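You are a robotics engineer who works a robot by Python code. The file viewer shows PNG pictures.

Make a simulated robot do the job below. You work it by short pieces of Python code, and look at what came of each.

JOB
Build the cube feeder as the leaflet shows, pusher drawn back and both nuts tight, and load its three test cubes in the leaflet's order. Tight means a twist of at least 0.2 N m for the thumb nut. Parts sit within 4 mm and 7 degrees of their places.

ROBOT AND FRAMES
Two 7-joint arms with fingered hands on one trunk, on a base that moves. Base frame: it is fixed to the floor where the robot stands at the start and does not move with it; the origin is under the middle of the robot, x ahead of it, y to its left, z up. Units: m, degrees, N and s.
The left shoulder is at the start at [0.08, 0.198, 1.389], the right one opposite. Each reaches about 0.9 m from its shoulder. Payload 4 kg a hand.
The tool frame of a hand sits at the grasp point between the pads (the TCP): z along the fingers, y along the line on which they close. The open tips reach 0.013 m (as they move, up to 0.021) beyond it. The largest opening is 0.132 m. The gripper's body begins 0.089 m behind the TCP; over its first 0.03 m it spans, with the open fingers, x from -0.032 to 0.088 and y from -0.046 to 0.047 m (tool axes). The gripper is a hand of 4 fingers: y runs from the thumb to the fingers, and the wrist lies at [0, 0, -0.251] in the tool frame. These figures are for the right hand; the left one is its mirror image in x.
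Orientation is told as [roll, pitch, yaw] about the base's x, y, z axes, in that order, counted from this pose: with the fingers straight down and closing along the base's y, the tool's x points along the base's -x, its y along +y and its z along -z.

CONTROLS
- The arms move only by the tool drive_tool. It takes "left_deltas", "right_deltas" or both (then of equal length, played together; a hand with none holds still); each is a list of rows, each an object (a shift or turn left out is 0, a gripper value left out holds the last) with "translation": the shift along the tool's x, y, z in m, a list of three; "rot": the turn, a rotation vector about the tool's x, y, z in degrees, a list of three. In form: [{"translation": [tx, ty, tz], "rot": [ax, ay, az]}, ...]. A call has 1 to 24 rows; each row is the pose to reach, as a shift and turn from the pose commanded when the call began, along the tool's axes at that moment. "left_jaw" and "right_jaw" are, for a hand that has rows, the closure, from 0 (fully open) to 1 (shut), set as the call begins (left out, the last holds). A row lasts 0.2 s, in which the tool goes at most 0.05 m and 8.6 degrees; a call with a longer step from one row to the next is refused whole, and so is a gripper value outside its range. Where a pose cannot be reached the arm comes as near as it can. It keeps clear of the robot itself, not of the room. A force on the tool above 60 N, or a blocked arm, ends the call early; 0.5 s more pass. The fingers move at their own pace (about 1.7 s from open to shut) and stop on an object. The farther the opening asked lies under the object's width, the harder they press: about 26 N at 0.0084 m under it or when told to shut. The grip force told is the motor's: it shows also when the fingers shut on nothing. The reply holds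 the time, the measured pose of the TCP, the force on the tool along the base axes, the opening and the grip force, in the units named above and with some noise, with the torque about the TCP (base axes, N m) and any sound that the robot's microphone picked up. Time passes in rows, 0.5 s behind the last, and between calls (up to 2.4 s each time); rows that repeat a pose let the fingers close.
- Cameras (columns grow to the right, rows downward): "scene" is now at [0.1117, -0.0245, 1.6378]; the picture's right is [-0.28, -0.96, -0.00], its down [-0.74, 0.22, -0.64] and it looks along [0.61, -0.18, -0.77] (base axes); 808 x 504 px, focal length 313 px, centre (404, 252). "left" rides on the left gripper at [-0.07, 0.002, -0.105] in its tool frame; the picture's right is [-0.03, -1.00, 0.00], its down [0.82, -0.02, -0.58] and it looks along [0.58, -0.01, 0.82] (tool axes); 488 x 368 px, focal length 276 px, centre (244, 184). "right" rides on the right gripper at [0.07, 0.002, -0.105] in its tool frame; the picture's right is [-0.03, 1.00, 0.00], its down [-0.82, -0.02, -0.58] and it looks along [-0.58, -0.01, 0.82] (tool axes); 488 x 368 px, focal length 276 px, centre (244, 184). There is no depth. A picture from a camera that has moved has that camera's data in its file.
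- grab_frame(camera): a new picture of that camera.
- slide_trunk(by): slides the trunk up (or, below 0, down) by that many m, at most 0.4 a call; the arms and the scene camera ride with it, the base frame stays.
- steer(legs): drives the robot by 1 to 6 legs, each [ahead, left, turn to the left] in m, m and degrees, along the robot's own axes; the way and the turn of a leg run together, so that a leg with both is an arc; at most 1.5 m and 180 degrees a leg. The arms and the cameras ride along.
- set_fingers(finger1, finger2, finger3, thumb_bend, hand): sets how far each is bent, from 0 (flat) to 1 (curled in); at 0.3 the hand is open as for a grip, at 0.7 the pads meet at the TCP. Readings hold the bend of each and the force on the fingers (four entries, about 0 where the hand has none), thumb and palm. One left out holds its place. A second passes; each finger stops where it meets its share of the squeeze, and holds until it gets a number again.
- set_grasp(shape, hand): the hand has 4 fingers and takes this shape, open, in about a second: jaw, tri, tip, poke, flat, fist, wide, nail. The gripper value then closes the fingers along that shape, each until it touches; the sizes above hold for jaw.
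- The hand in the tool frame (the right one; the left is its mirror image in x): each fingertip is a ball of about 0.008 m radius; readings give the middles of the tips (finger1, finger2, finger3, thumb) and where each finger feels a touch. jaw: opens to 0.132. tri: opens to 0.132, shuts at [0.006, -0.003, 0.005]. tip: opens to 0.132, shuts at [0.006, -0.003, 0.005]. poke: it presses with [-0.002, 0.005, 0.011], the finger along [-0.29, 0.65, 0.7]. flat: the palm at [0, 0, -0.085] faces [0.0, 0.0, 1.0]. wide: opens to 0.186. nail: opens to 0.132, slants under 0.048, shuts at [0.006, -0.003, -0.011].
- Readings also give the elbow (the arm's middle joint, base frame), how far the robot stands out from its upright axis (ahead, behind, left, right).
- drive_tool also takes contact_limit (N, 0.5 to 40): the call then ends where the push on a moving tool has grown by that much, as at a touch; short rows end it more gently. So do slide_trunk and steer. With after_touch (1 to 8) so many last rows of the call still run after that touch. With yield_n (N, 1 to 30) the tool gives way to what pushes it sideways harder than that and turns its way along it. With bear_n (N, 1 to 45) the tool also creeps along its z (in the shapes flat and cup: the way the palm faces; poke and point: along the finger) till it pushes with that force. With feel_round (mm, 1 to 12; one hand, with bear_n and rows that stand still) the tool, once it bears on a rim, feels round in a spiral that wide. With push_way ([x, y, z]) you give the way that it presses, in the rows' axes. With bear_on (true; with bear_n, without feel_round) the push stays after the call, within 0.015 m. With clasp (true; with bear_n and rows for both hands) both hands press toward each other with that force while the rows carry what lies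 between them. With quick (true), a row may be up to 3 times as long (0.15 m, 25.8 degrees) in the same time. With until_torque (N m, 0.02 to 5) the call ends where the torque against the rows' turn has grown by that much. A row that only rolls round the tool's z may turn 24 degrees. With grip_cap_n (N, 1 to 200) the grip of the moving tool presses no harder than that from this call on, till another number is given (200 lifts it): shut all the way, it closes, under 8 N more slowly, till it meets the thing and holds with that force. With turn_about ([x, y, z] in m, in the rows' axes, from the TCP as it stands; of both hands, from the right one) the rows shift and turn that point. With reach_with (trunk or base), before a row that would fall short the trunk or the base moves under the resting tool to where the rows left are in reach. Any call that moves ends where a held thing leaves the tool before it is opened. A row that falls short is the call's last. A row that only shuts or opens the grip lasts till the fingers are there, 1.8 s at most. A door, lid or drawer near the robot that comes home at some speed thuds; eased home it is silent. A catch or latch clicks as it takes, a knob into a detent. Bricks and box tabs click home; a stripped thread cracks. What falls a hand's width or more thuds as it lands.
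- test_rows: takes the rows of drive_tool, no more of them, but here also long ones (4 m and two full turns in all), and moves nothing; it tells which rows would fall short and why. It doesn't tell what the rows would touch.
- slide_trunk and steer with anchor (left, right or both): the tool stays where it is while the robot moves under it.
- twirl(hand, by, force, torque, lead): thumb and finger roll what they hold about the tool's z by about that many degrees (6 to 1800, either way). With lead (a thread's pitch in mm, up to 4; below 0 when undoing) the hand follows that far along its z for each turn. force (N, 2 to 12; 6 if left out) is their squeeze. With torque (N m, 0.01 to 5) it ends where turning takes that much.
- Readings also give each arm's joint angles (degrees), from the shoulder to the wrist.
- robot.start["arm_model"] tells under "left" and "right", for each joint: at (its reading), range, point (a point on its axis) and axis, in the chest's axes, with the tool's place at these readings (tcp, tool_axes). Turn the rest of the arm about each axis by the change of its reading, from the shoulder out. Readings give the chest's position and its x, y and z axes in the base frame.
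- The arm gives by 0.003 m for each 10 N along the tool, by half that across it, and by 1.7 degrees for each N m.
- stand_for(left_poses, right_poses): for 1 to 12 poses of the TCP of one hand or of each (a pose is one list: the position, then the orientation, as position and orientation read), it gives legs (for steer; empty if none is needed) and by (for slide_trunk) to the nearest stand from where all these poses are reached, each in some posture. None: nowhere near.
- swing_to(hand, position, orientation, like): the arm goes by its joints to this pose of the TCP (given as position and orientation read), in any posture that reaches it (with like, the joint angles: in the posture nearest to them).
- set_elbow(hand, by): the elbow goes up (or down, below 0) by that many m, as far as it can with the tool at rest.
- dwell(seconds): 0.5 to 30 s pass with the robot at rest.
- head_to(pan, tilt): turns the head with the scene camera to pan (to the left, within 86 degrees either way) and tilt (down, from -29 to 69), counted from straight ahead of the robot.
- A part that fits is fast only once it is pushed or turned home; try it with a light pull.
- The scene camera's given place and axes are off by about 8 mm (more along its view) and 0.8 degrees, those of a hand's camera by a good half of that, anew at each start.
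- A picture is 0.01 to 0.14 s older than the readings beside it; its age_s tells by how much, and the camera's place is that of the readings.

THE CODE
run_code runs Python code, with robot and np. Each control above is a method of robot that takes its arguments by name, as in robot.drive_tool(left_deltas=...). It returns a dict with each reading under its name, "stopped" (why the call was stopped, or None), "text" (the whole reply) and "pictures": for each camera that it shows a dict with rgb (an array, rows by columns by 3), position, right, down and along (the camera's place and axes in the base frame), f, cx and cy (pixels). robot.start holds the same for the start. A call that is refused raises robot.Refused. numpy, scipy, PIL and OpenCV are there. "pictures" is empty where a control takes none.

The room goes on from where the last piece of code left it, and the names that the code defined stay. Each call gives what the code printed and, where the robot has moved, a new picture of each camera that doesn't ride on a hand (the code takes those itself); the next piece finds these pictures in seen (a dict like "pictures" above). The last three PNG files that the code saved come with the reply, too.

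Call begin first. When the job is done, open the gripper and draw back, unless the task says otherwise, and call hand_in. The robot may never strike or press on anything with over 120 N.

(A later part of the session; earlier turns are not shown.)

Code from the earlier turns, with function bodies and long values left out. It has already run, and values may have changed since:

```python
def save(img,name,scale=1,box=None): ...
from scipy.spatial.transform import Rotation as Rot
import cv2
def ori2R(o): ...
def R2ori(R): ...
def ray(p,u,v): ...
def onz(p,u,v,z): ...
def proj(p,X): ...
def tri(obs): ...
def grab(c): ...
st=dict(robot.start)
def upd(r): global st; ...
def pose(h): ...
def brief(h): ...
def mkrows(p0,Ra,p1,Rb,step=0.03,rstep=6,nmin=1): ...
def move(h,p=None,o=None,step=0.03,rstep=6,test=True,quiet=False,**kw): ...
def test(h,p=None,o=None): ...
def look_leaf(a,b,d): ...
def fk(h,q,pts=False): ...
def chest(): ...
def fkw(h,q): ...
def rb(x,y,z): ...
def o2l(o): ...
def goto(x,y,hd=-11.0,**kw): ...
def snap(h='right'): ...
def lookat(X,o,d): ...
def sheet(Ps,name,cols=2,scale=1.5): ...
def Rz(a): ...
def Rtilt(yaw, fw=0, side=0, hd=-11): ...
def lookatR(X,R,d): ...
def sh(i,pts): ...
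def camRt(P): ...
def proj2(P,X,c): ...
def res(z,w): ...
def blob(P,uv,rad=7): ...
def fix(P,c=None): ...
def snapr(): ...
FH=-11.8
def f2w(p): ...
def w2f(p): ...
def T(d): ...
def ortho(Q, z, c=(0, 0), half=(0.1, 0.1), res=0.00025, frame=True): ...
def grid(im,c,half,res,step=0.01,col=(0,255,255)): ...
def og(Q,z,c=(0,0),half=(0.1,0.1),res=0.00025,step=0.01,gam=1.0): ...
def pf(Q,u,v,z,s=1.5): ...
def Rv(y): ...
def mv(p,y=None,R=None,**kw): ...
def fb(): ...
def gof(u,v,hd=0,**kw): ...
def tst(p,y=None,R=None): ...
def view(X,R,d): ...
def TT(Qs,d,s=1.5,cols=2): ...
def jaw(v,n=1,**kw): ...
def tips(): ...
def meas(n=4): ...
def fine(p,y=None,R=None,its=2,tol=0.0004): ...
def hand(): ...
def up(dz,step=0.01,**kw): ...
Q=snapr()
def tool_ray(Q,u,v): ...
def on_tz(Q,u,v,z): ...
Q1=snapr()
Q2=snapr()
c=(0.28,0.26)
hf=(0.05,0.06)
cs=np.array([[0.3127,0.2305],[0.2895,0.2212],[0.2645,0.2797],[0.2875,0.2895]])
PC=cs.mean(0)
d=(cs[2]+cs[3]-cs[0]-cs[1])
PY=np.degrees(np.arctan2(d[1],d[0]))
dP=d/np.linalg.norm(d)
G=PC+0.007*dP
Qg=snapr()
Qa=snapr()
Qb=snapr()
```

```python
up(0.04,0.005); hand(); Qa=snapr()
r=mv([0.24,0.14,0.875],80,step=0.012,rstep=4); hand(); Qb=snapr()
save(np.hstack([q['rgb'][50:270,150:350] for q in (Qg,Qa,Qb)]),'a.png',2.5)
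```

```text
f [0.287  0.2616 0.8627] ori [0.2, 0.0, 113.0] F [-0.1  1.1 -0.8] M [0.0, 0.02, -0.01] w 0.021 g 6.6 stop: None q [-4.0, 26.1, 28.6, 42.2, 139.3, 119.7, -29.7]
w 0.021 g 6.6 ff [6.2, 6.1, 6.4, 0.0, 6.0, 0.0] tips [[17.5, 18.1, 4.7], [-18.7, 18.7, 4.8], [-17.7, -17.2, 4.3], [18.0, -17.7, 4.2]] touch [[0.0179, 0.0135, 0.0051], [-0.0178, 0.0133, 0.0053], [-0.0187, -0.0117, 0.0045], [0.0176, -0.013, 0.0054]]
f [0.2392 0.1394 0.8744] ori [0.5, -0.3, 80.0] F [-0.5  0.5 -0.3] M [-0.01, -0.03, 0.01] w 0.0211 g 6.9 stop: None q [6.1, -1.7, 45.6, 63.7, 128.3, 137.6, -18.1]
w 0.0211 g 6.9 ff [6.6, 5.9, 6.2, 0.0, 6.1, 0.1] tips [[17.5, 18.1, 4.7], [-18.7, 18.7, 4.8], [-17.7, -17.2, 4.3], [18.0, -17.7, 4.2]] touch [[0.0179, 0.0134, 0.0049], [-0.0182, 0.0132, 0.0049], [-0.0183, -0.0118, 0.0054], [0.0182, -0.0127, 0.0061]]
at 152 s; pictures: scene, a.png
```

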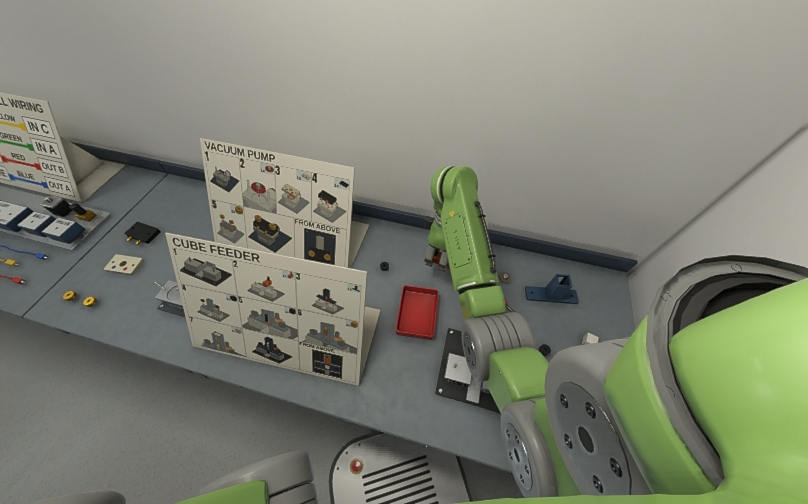

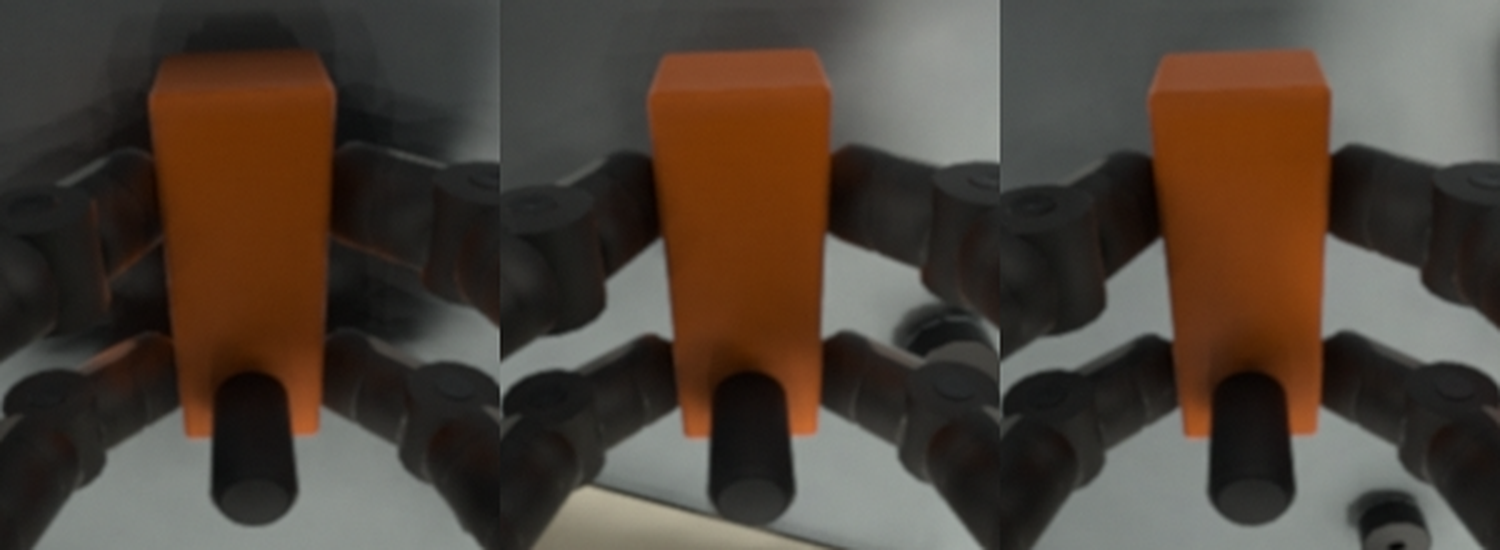

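```python
mv([0.26,0.08,0.905],40,step=0.012,rstep=4)
upd(robot.head_to(pan=80,tilt=45)); Pl=grab('scene'); save(Pl['rgb'],'b.png')
upd(robot.head_to(pan=-25,tilt=55))
gof(-0.53,0.04,30); fb(); hand()
Qa=snapr(); save(Qa['rgb'],'a.png',2)
```

```text
f [0.261  0.0793 0.9043] ori [-0.3, -0.6, 40.0] F [-0.3  0.3 -0.5] M [-0.03, -0.01, 0.0] w 0.0211 g 7.2 stop: None q [14.0, -1.5, 46.5, 67.9, 120.5, 147.0, 6.7]
base [0.1233, -0.0543, 18.3] None [0.1243, -0.0495, 1.334]
base f [-0.53   0.036  0.   ]
f [0.059  0.0315 0.9064] ori [-0.4, -0.2, 40.1] F [ 0.7  0.7 -0.4] M [-0.03, 0.0, -0.03] w 0.0211 g 6.8 stop: None q [13.9, -1.4, 46.6, 67.6, 120.3, 147.2, 6.5]
w 0.0211 g 6.8 ff [6.5, 6.0, 6.2, 0.1, 6.2, 0.0] tips [[17.5, 18.1, 4.7], [-18.7, 18.7, 4.8], [-17.7, -17.2, 4.3], [18.0, -17.7, 4.2]] touch [[0.0182, 0.0133, 0.0047], [-0.0192, 0.0125, 0.0051], [-0.0182, -0.0124, 0.0048], [0.0179, -0.0121, 0.0047]]
at 162 s; pictures: scene, b.png, a.png
```

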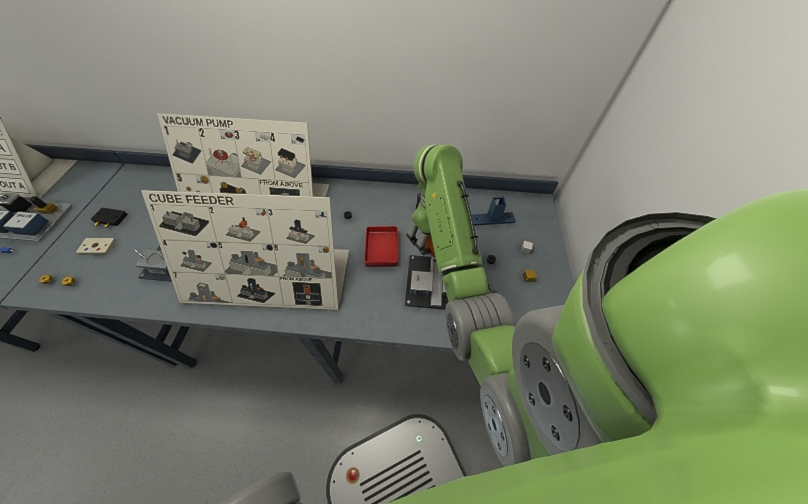

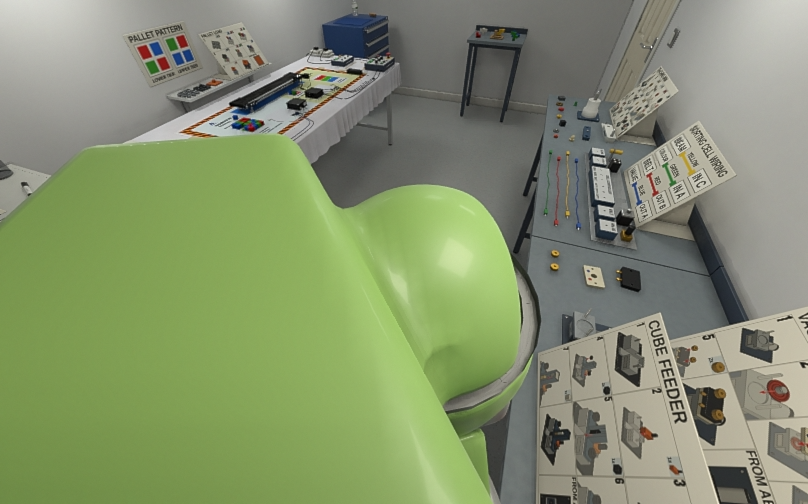

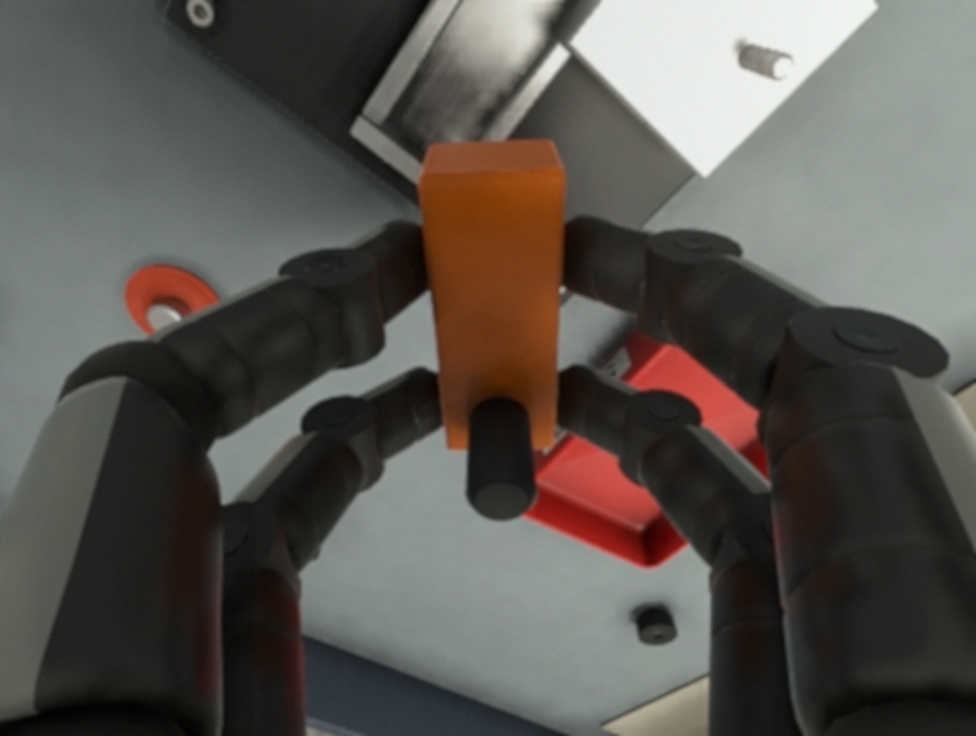

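```python
print('other table',[np.round(w2f(onz(Pl,u,v,0.78)),2) for u,v in [(400,66),(305,140),(130,143),(0,165),(50,175)]],'left hand',np.round(w2f(st['left_position']),2))
def box(u0,u1,v0,v1,z): return [[u0,v0,z],[u1,v0,z],[u1,v1,z],[u0,v1,z],[u0,v0,z]]
def circ(u,v,z,r): return [[u+r*np.cos(a),v+r*np.sin(a),z] for a in np.linspace(0,2*np.pi,25)]
MODEL=[box(-0.048,0.008,0.0135,0.070,0.8385),box(-0.048,0.008,-0.070,-0.0135,0.8385),box(0.060,0.066,-0.0195,0.0195,0.828),
 box(0.008,0.06,0.0135,0.0195,0.826),box(0.008,0.06,-0.0195,-0.0135,0.826),box(-0.075,0.06,-0.0135,0.0135,0.8125),
 circ(-0.02,0.054,0.8585,0.003),circ(-0.02,-0.054,0.8585,0.003)]+[circ(a*0.0702,b*0.0722,0.8106,0.004) for a in(-1,1) for b in(-1,1)]
def overlay(Q,lines=None,s=3,crop=None,tool=None,gam=1.0):
    im=Q['rgb']
    if gam!=1: im=(255*(im/255.)**gam).astype(np.uint8)
    im=cv2.resize(np.ascontiguousarray(im),None,fx=s,fy=s,interpolation=cv2.INTER_CUBIC)
    for L in (MODEL if lines is None else lines):
        pts=np.array([proj(Q,f2w(p)) for p in L])*s-0.5
        cv2.polylines(im,[np.round(pts*16).astype(np.int32)],False,(0,255,0),1,cv2.LINE_AA,4)
    for L in (tool or []):
        pts=np.array([proj(Q,Q['tcp']+Q['R']@np.array(p)) for p in L])*s-0.5
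        cv2.polylines(im,[np.round(pts*16).astype(np.int32)],False,(0,200,255),1,cv2.LINE_AA,4)
    if crop: im=im[int(crop[1]*s):int(crop[3]*s),int(crop[0]*s):int(crop[2]*s)]
    return im
def snapr(n=3):
    p,R=meas(n); P=grab('right'); P['tcp'],P['R']=p,R; return fix(P)
mv([0.034,0,0.88],0,step=0.012,rstep=4)
Q=snapr(); save(overlay(Q),'a.png'); Qh=Q
```

```text
other table [array([-1.45,  3.16,  0.78]), array([-1.45,  1.6 ,  0.78]), array([-2.35,  1.24,  0.78]), array([-2.75,  0.84,  0.78]), array([-2.41,  0.86,  0.78])] left hand [-0.8   0.61  0.94]
f [0.0342 0.0009 0.8777] ori [0.0, -0.2, -0.1] F [-0.2  0.1  0. ] M [0.0, 0.0, 0.02] w 0.0212 g 6.8 stop: None q [17.4, -4.4, 37.4, 79.9, 119.7, 148.2, 42.5]
at 166 s; pictures: scene, a.png
```

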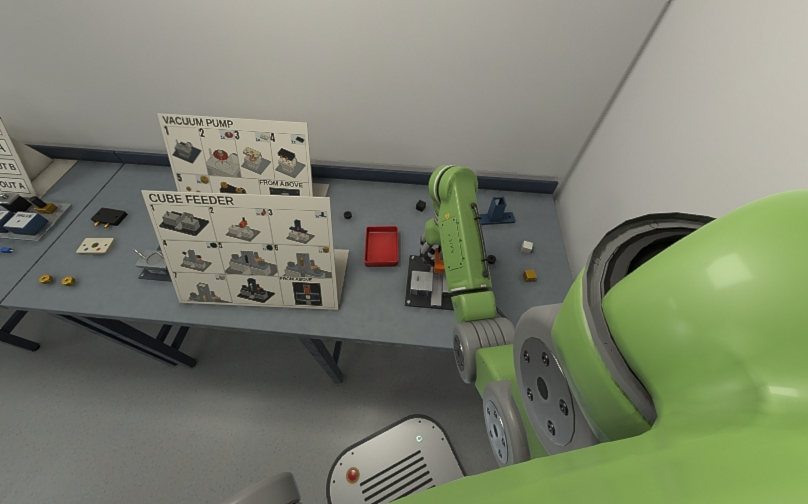

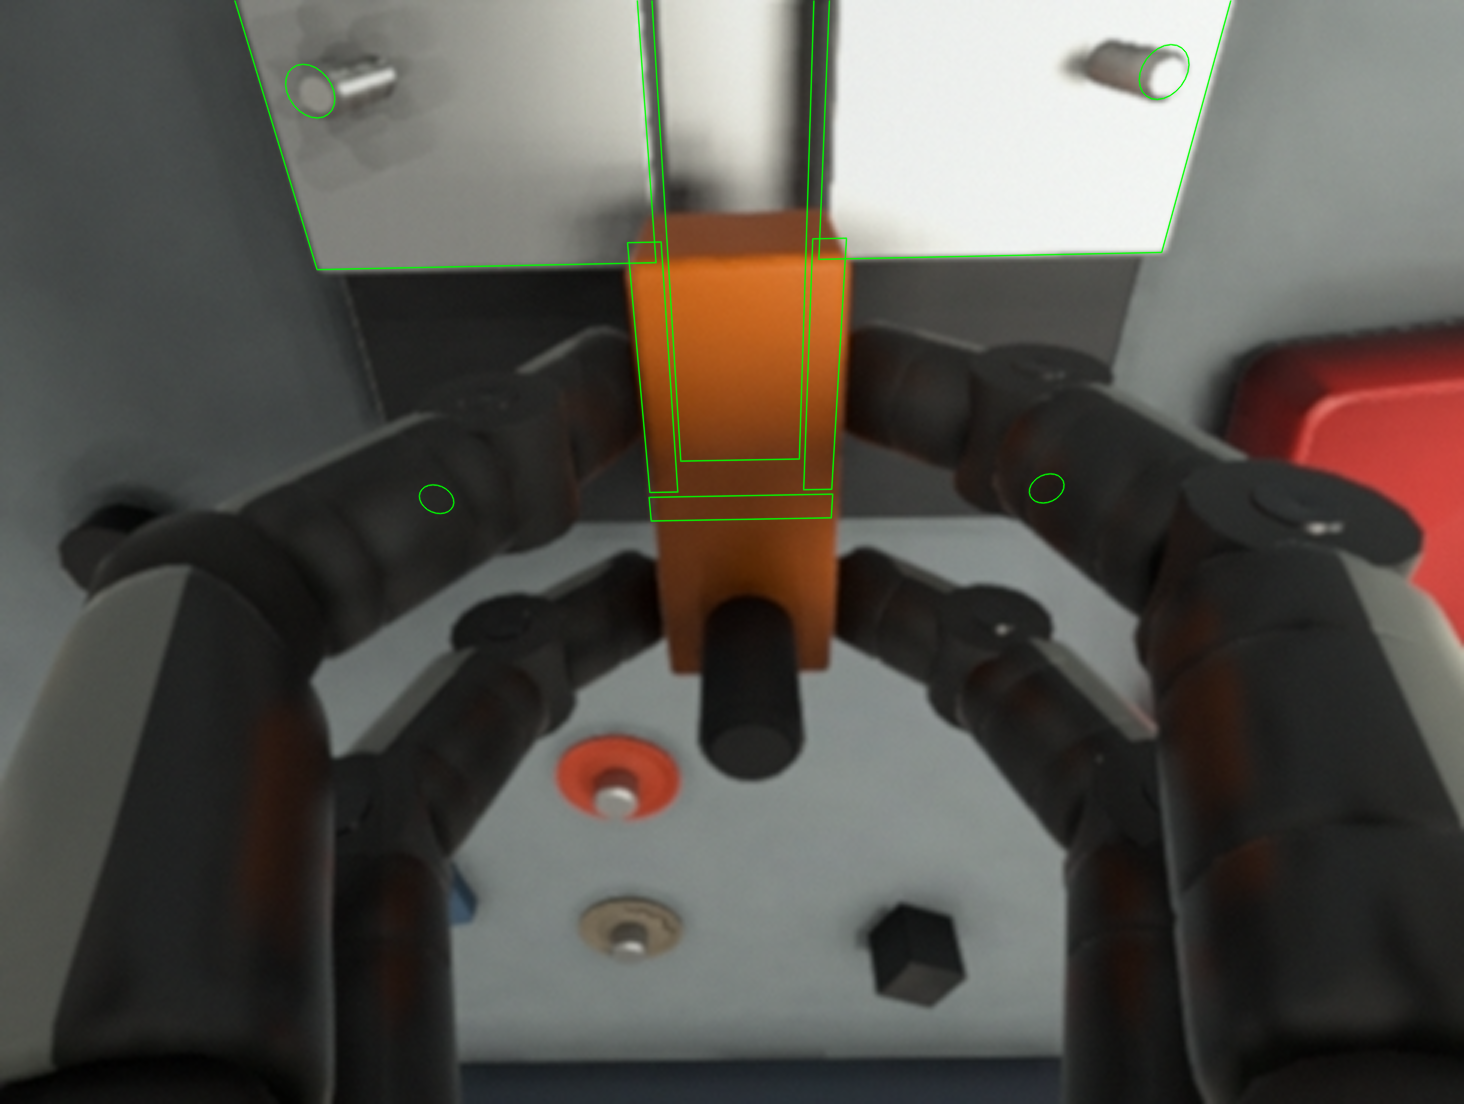

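```python
cs=np.array([on_tz(Q,u/3,v/3,-0.0043) for u,v in [(627,262),(851,257),(672,673),(829,670)]]); print(np.round(cs*1000,1))
print(np.round([on_tz(Q,u/3,v/3,0.0185)*1000 for u,v in [(645,214),(830,210)]],1))
print('nominal cam in tool',Q['R'].T@(Q['raw']['position']-Q['tcp']),Q['R'].T@(Q['position']-Q['tcp']))
```

```text
[[ 39.3 -12.8  -4.3]
 [ 39.3  12.3  -4.3]
 [-23.7 -11.7  -4.3]
 [-23.6  12.8  -4.3]]
[[ 39.1 -12.7  18.5]
 [ 39.1  12.2  18.5]]
nominal cam in tool [ 0.06950634  0.00228204 -0.10508095] [ 0.06630774 -0.0007109  -0.09883754]
at 166 s; pictures: none, as the robot has not moved
```

```python
tgt=[0.0352,-0.0001]
mv([*tgt,0.862],-0.7,step=0.006); fine([*tgt,0.861],-0.7)
r=up(-0.011,0.002,contact_limit=2)
meas(); fb()
Q=snapr(); save(overlay(Q,crop=(100,20,400,280),s=4),'a.png')
```

```text
f [ 0.0354 -0.0017  0.8614] ori [0.0, 0.1, -0.3] F [-1.1  0.8 -0.8] M [0.04, -0.04, 0.02] w 0.0212 g 7.6 stop: None q [17.5, -3.0, 33.1, 80.5, 123.4, 143.6, 46.3]
f [ 0.0346 -0.0012  0.8621] ori [0.3, 0.0, -1.0] F [ 0.1 -0.1 -0.4] M [0.008, 0.002, 0.0] w 0.0212 g 7.2 stop: None q [17.8, -3.0, 33.3, 80.6, 123.5, 144.0, 46.5]
f [ 3.400e-02 -8.000e-04  8.516e-01] ori [0.4, 0.2, -1.0] F [0.  1.2 0. ] M [0.03, 0.0, -0.01] w 0.0215 g 7.0 stop: None q [17.8, -2.5, 31.1, 80.9, 125.6, 141.2, 48.6]
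f [ 0.034  -0.0009  0.8518] ori [0.4, 0.1, -1.0] F [-0.1  1.3 -0.5] M [0.005, 0.02, -0.018] w 0.0215 g 6.6 stop: None q [17.8, -2.5, 31.1, 81.0, 125.7, 141.2, 48.6]
at 179 s; pictures: scene, a.png
```

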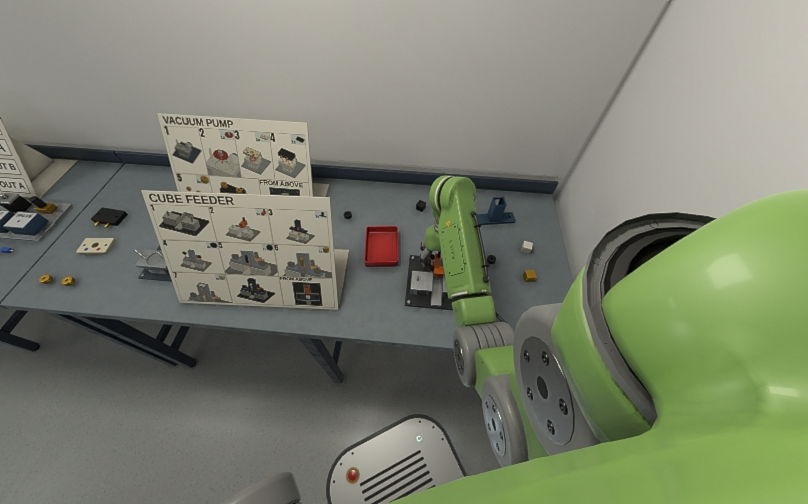

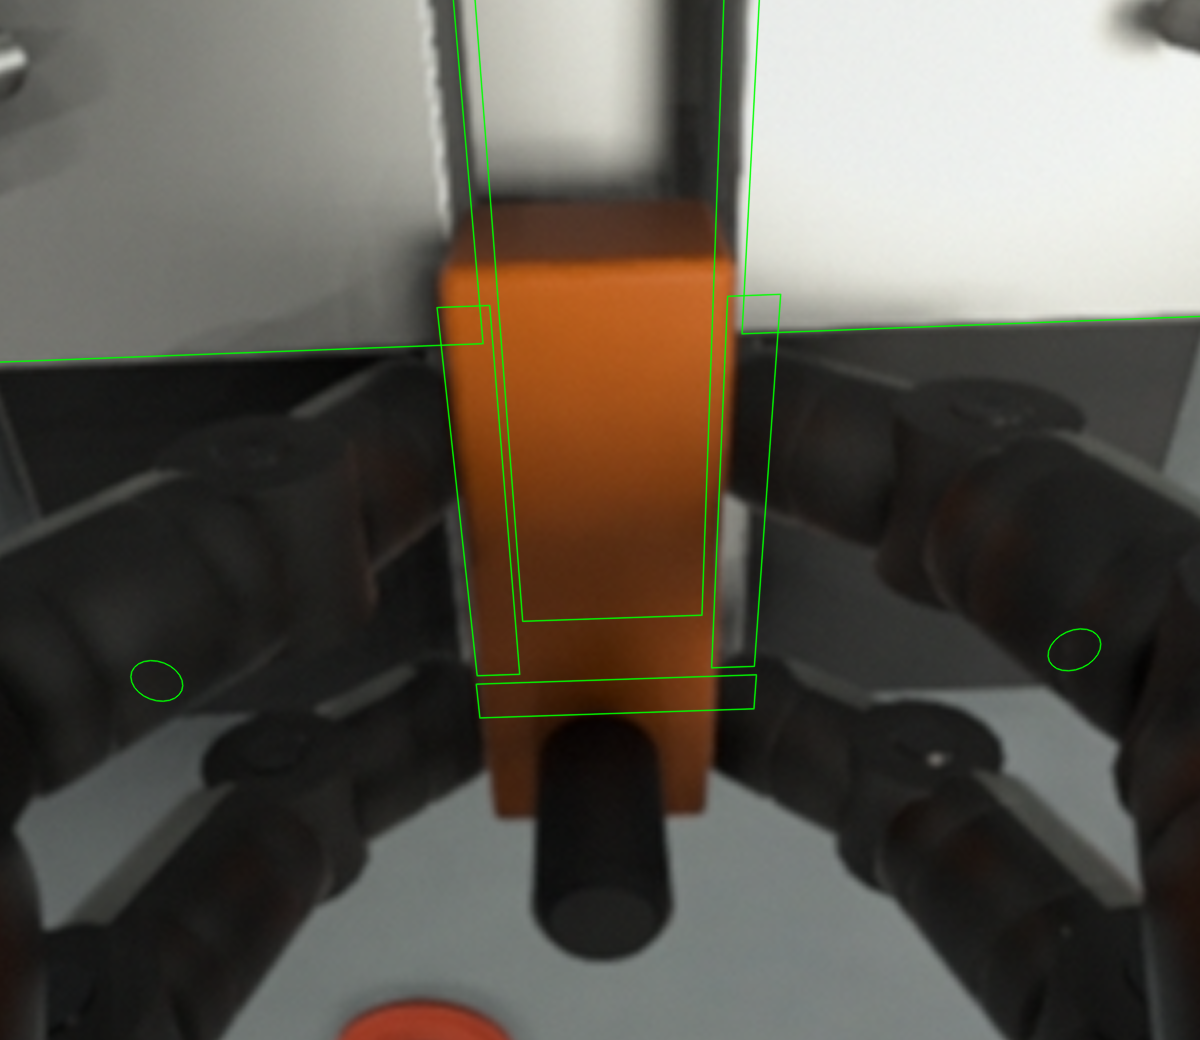

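```python
print('cam in tool',Q['R'].T@(Q['raw']['position']-Q['tcp']))
for i in range(4):
    P=snap(); print(np.round(w2f(P['position']),4),np.round(w2f(P['tcp']),4),np.round(P['along'],4),st['right_contact_force'])
r=up(-0.016,0.002,contact_limit=2.5)
meas(); fb(); hand()
Q=snapr(); save(overlay(Q,crop=(100,20,400,280),s=4),'a.png')
```

```text
cam in tool [ 0.06906921  0.00016367 -0.10588105]
[-3.490e-02 -1.000e-04  9.577e-01] [ 3.410e-02 -8.000e-04  8.518e-01] [ 0.5605 -0.1359 -0.817 ] [0.5, 0.9, -0.6]
[-3.490e-02 -1.000e-04  9.577e-01] [ 3.410e-02 -8.000e-04  8.518e-01] [ 0.5605 -0.1359 -0.817 ] [1.1, 0.6, -0.6]
[-3.490e-02 -1.000e-04  9.577e-01] [ 3.410e-02 -8.000e-04  8.518e-01] [ 0.5605 -0.1359 -0.817 ] [0.9, 0.9, -1.0]
[-3.490e-02 -1.000e-04  9.577e-01] [ 3.410e-02 -8.000e-04  8.518e-01] [ 0.5605 -0.1359 -0.817 ] [-0.7, 1.4, -0.7]
f [ 0.0347 -0.0014  0.8412] ori [0.4, 0.1, -1.0] F [ 0.7  1.7 -1.6] M [0.02, 0.01, -0.04] w 0.0216 g 6.6 stop: stopped in row 7 (right hand): the force on the tool changed by as much as was asked; the commanded pose now lies on the row's line, as far along as the tool got q [17.7, -1.8, 29.0, 80.9, 127.8, 138.3, 50.8]
f [ 0.0348 -0.0014  0.8412] ori [0.4, 0.1, -1.0] F [ 0.8  0.9 -0.9] M [0.0, -0.005, -0.015] w 0.0216 g 7.0 stop: None q [17.8, -1.8, 29.0, 80.9, 127.8, 138.3, 50.8]
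w 0.0216 g 7.0 ff [7.3, 6.3, 6.0, 0.1, 6.7, 0.0] tips [[18.0, 18.2, 4.6], [-18.7, 18.7, 4.8], [-17.7, -17.2, 4.3], [18.0, -17.7, 4.2]] touch [[0.019, 0.0135, 0.0049], [-0.0174, 0.0137, 0.004], [-0.0182, -0.0128, 0.0051], [0.0193, -0.0124, 0.0043]]
at 187 s; pictures: scene, a.png
```

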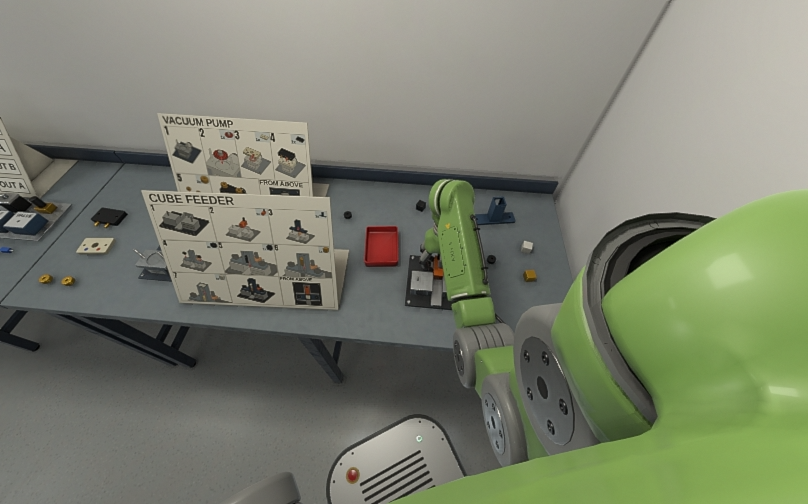

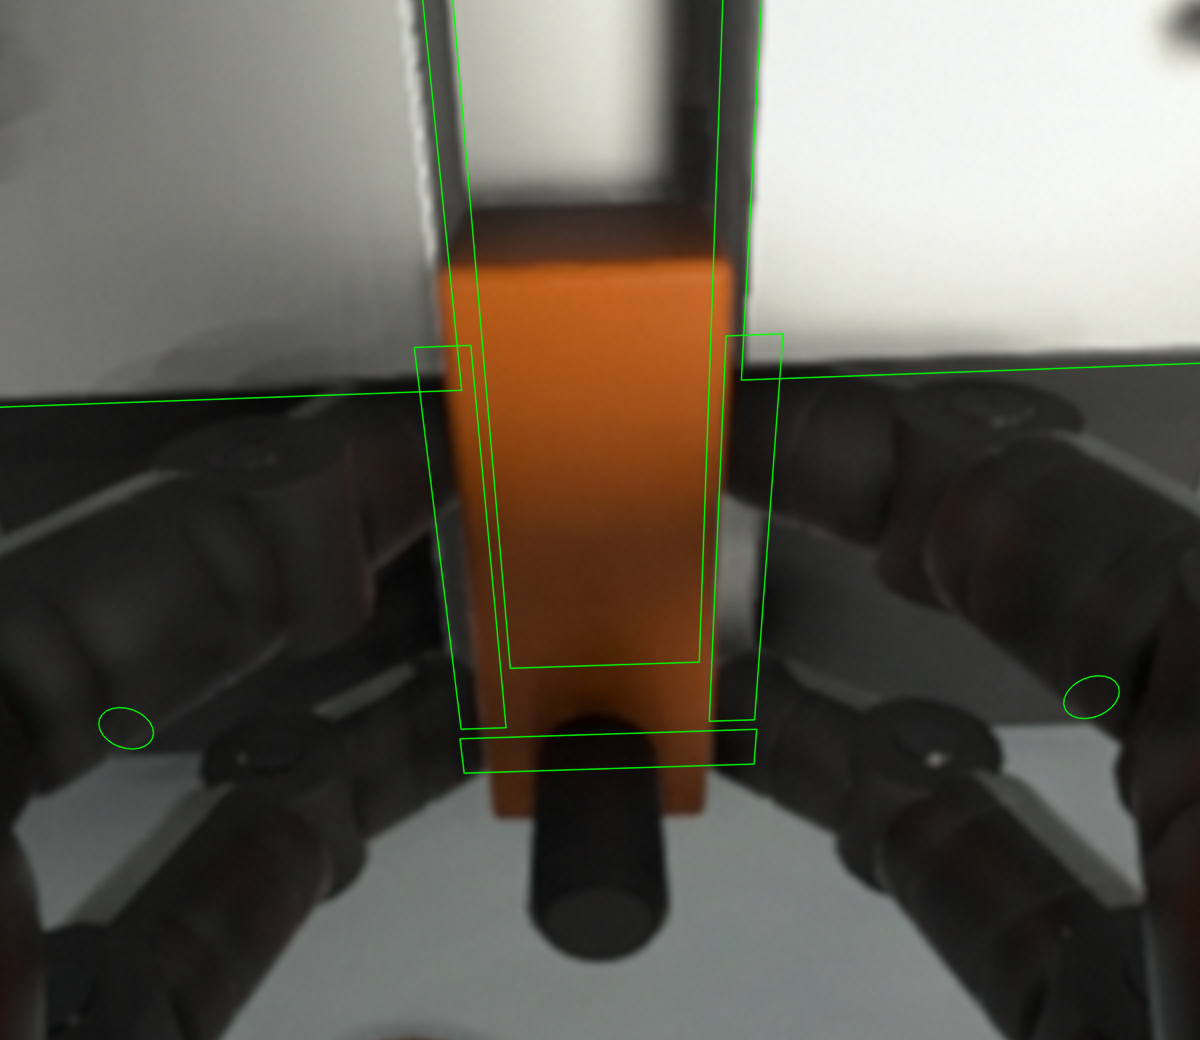

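```python
r=up(-0.006,0.001,contact_limit=4)
meas(); fb(); hand()
Q=snapr(); save(overlay(Q,lines=[],crop=(100,20,400,280),s=4,gam=0.7),'a.png')
```

```text
f [ 0.0346 -0.0016  0.8407] ori [0.5, 0.1, -0.9] F [ 1.7  1.8 -0.5] M [-0.02, -0.01, 0.01] w 0.022 g 6.9 stop: stopped in row 4 (right hand): the force on the tool changed by as much as was asked; the commanded pose now lies on the row's line, as far along as the tool got q [17.7, -1.9, 28.9, 81.0, 127.8, 138.1, 50.8]
f [ 0.0347 -0.0016  0.8407] ori [0.5, 0.1, -1.0] F [ 0.8  1.4 -0.9] M [0.008, -0.017, 0.002] w 0.022 g 7.0 stop: None q [17.8, -1.8, 28.9, 81.0, 127.9, 138.1, 50.8]
w 0.022 g 7.0 ff [7.4, 6.6, 6.5, 0.0, 6.8, 0.0] tips [[18.1, 19.5, 5.2], [-18.7, 18.7, 4.8], [-17.7, -17.2, 4.3], [18.0, -17.7, 4.2]] touch [[0.0187, 0.0134, 0.0056], [-0.018, 0.0128, 0.0049], [-0.018, -0.0124, 0.0047], [0.0189, -0.0139, 0.0051]]
at 192 s; pictures: scene, a.png
```

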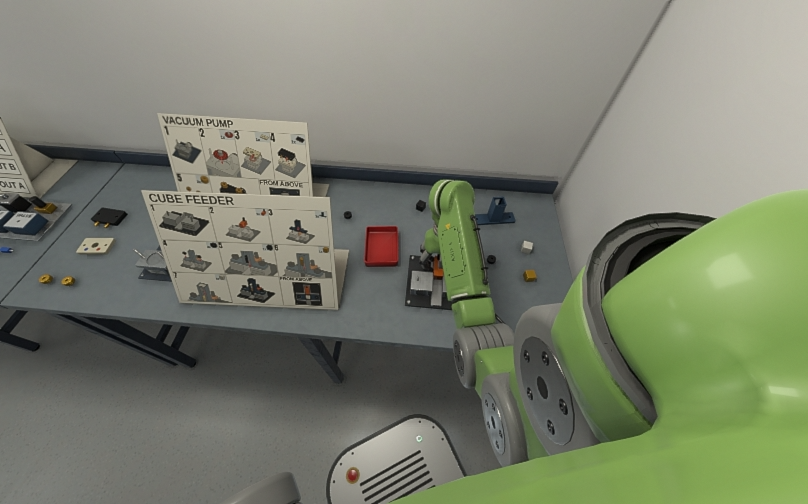

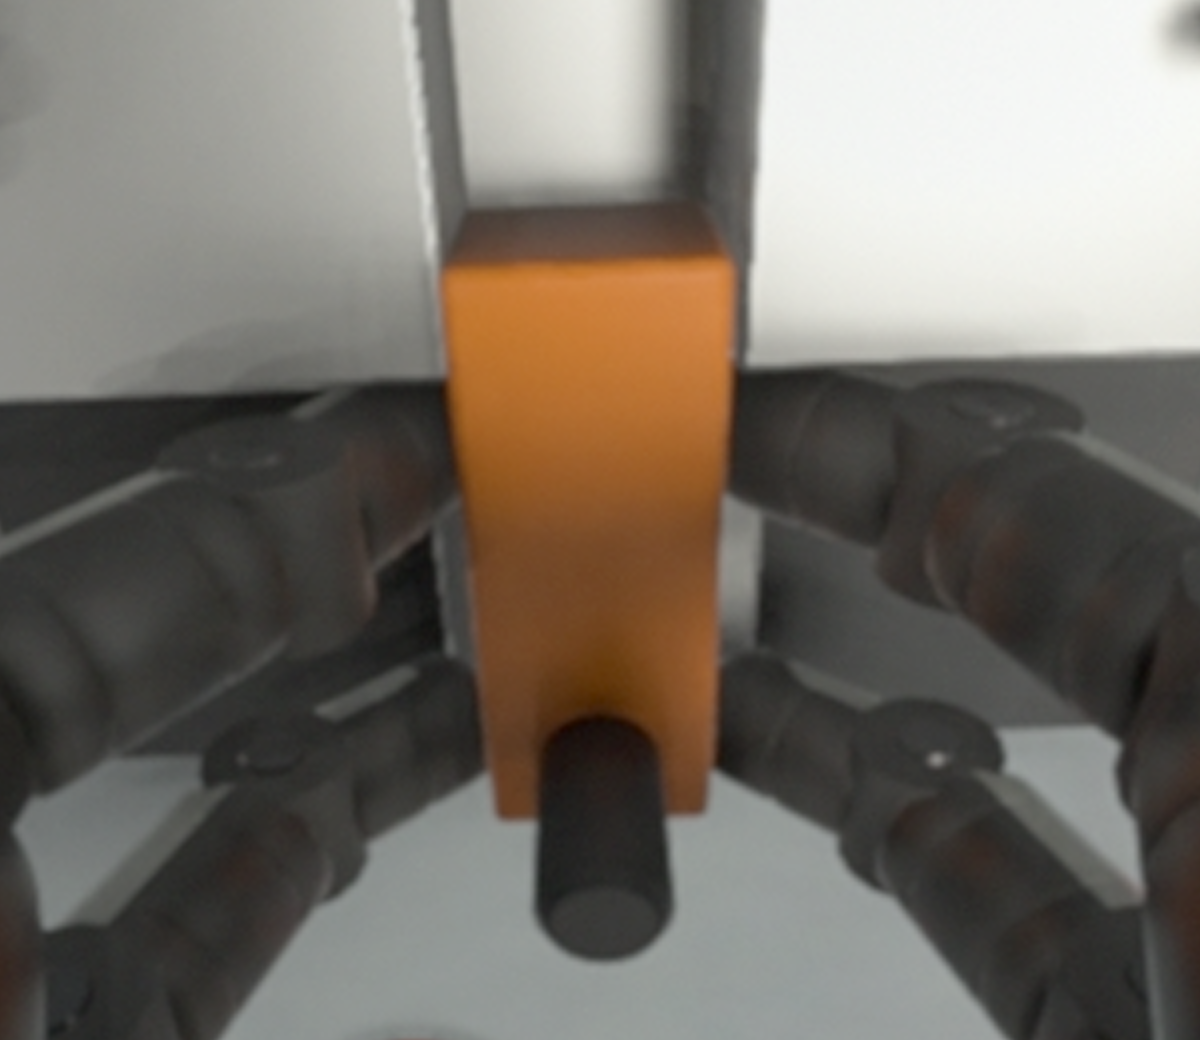

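```python
up(0.0007,0.001)
r=jaw(0.77,n=3); hand(); print([l for l in r['text'].split('\n') if 'sound' in l or 'heard' in l])
jaw(0.68)
up(0.05,0.01)
Q=snapr(1); Qp1=Q
jaw(0.3)
mv([0.03,-0.04,0.90],90); Qp2=snapr(1)
PM=[box(-0.003,0.060,-0.0125,0.0125,0.8353)]
save(overlay(Qp1,MODEL+PM,s=3,gam=0.8),'a.png');save(overlay(Qp2,MODEL+PM,s=3,gam=0.8),'b.png')
```

```text
f [ 0.0347 -0.0016  0.8407] ori [0.5, 0.1, -1.0] F [-0.   1.  -0.1] M [0.03, -0.04, 0.02] w 0.022 g 7.2 stop: None q [17.8, -1.8, 28.9, 81.0, 127.9, 138.1, 50.8]
w 0.0319 g 0.0 ff [0.3, 0.0, 0.0, 0.0, 0.4, 0.0] tips [[18.9, 22.3, 5.3], [-18.3, 22.4, 3.7], [-17.0, -22.1, 5.2], [18.0, -22.8, 3.7]] touch [None, None, None, [0.0259, -0.0246, 0.0017]]
[]
f [ 0.0341 -0.0016  0.8921] ori [0.4, 0.0, -1.0] F [ 0.3 -0.4 -0.2] M [0.0, -0.01, 0.0] w 0.0422 g 0.0 stop: None q [17.8, -5.3, 40.4, 79.3, 116.9, 152.1, 39.9]
f [ 0.0287 -0.0396  0.899 ] ori [0.0, 0.0, 90.3] F [0.3 0.2 0.7] M [0.02, -0.01, 0.03] w 0.0906 g 0.1 stop: None q [22.8, -16.7, 61.1, 66.1, 123.6, 143.3, -49.3]
at 201 s; pictures: scene, a.png, b.png
```

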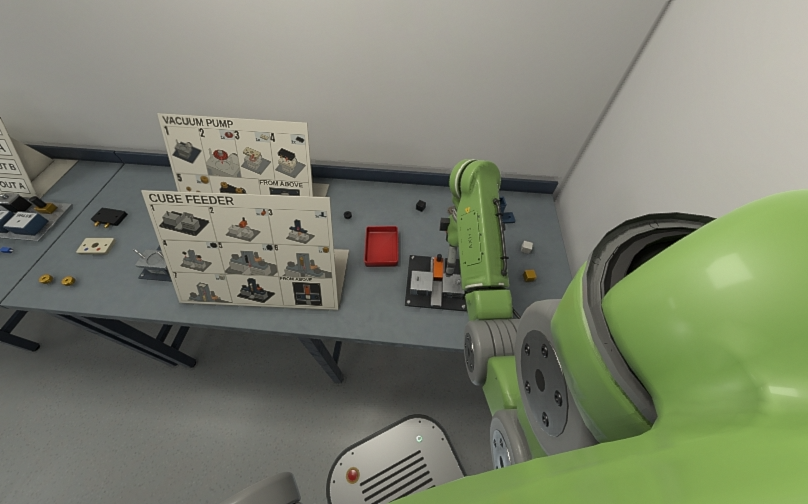

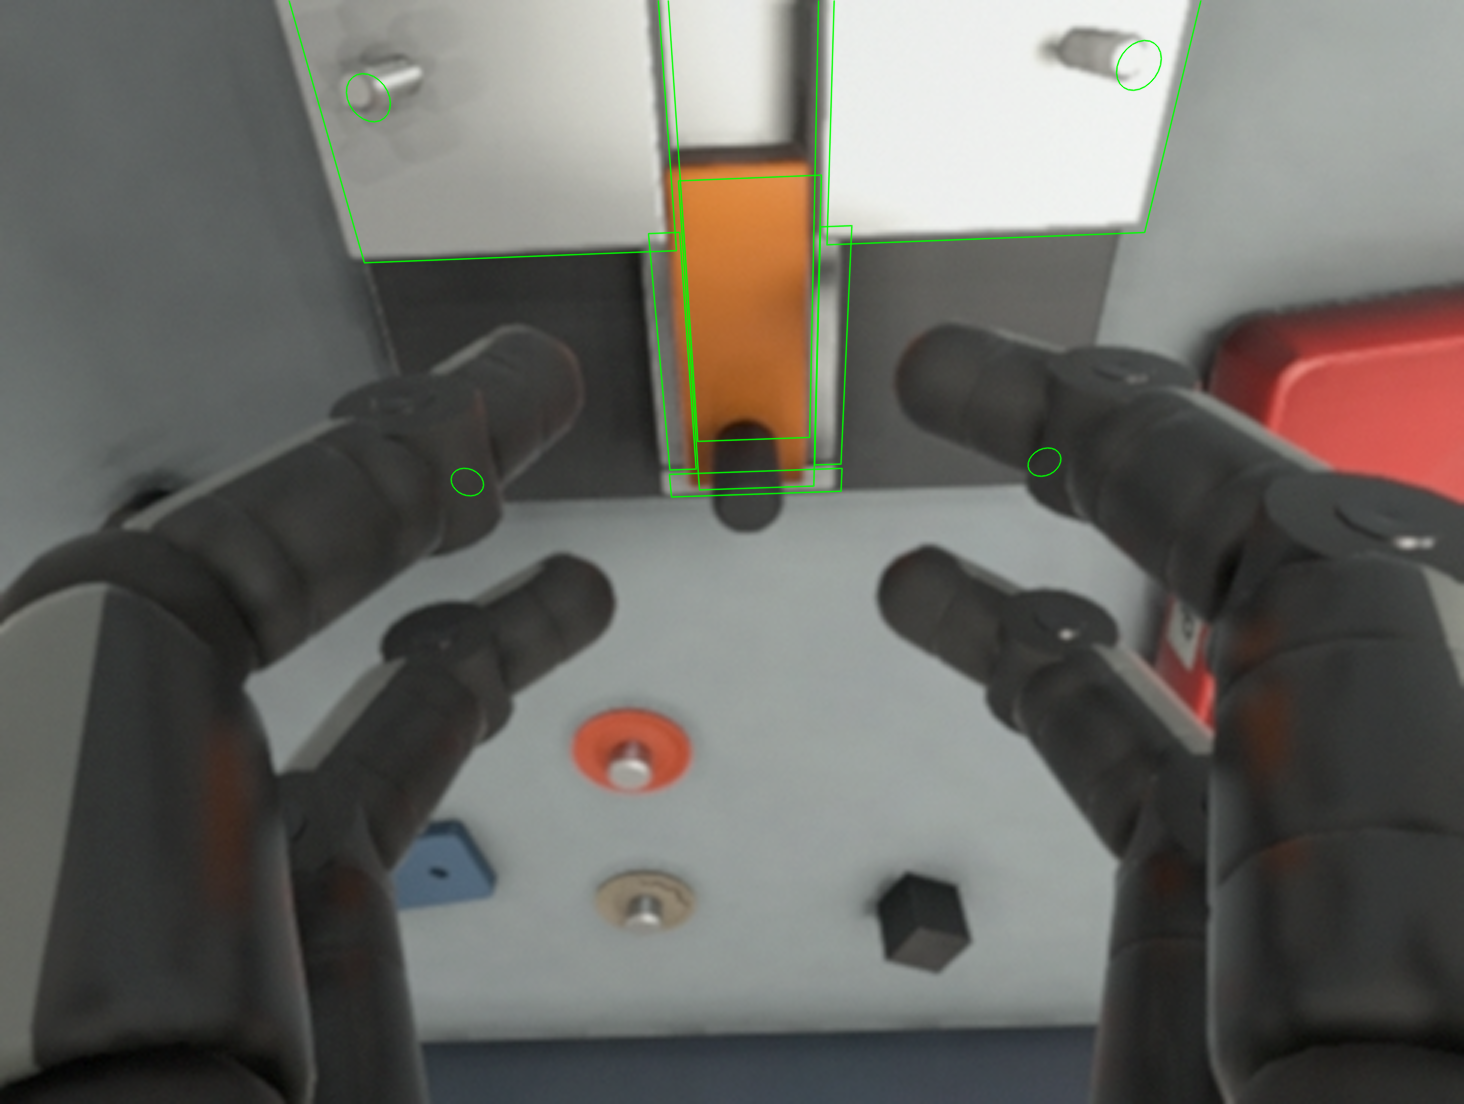

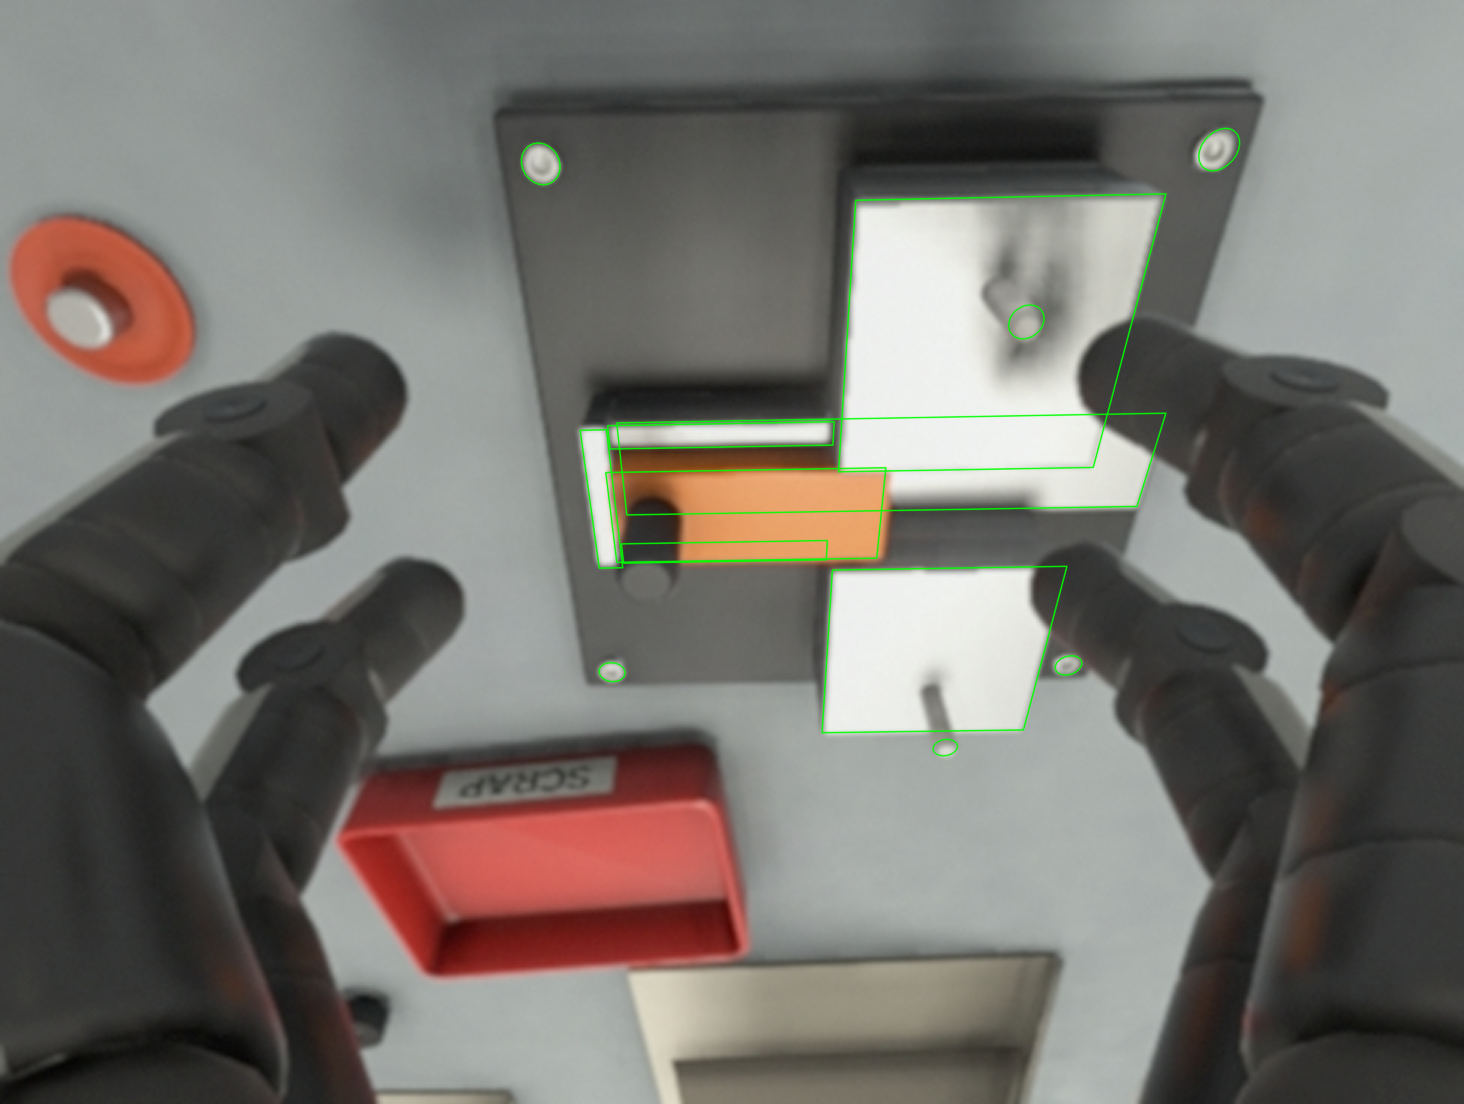

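```python
def rel(d,rz=0,step=0.002,n=None,quiet=False,**kw):
    # shift d in fixture axes, turn rz about the vertical; relative to the commanded pose
    _,R=pose('right'); dt=R.T@(Rz(FH)@np.array(d,float)); rv=R.T@np.array([0,0,rz],float)
    n=n or int(min(24,max(1,np.ceil(np.linalg.norm(dt)/step),np.ceil(abs(rz)/6))))
    r=upd(robot.drive_tool(right_deltas=[{'translation':(dt*(i+1)/n).tolist(),'rot':(rv*(i+1)/n).tolist()} for i in range(n)],**kw))
    snd=[l for l in r['text'].split('\n') if 'sound' in l or 'heard' in l]
    if snd: print(snd)
    if not quiet: fb()
    return r
mv([0.011,0,0.90],0); jaw(0.97)
mv([0.011,0,0.8555],0,step=0.008)
Q0=snapr(1)
ims=[Q0]
for i in range(3):
    rel([0.003,0,0],step=0.001,contact_limit=2); ims.append(snapr(2)); print(st['right_contact_force'],st['right_finger forces'])
save(np.hstack([q['rgb'][40:280,180:310] for q in ims]),'a.png',2.8)
```

```text
f [1.220e-02 2.000e-04 9.013e-01] ori [-0.2, 0.0, -0.2] F [-0.3 -0.4  0.7] M [0.05, 0.01, 0.0] w 0.0906 g 0.1 stop: None q [16.6, -11.7, 46.6, 80.3, 114.6, 154.0, 38.4]
f [1.090e-02 3.000e-04 8.542e-01] ori [0.2, -0.3, -0.2] F [ 0.  -0.7 -0.4] M [0.04, -0.02, 0.0] w 0.0035 g 0.0 stop: None q [16.6, -8.1, 33.9, 84.4, 125.2, 141.5, 48.6]
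f [ 1.410e-02 -3.000e-04  8.536e-01] ori [0.3, -0.4, -0.2] F [-0.7  0.2  0.3] M [0.01, 0.03, 0.03] w 0.0035 g 0.1 stop: None q [16.7, -7.5, 33.6, 83.9, 125.3, 141.3, 48.7]
[-0.25, -0.15, 0.35] [0.0, 0.1, 0.1, 0.1, 0.0, 0.1]
f [ 1.780e-02 -2.000e-04  8.553e-01] ori [0.3, -0.4, -0.1] F [ 0.4 -0.6  0.2] M [-0.02, -0.01, 0.03] w 0.0035 g 0.0 stop: None q [16.9, -6.9, 33.5, 83.4, 125.4, 141.1, 48.6]
[0.15, -0.65, 0.8] [0.1, 0.0, 0.0, 0.0, 0.0, 0.0]
f [2.010e-02 7.000e-04 8.538e-01] ori [0.3, -0.4, -0.1] F [-0.6  0.3  0.4] M [0.01, 0.0, 0.0] w 0.0035 g 0.0 stop: None q [17.0, -6.3, 33.3, 82.9, 125.6, 141.0, 48.6]
[0.45, 0.15, 0.0] [0.1, 0.1, 0.1, 0.0, 0.1, 0.0]
at 217 s; pictures: scene, a.png
```

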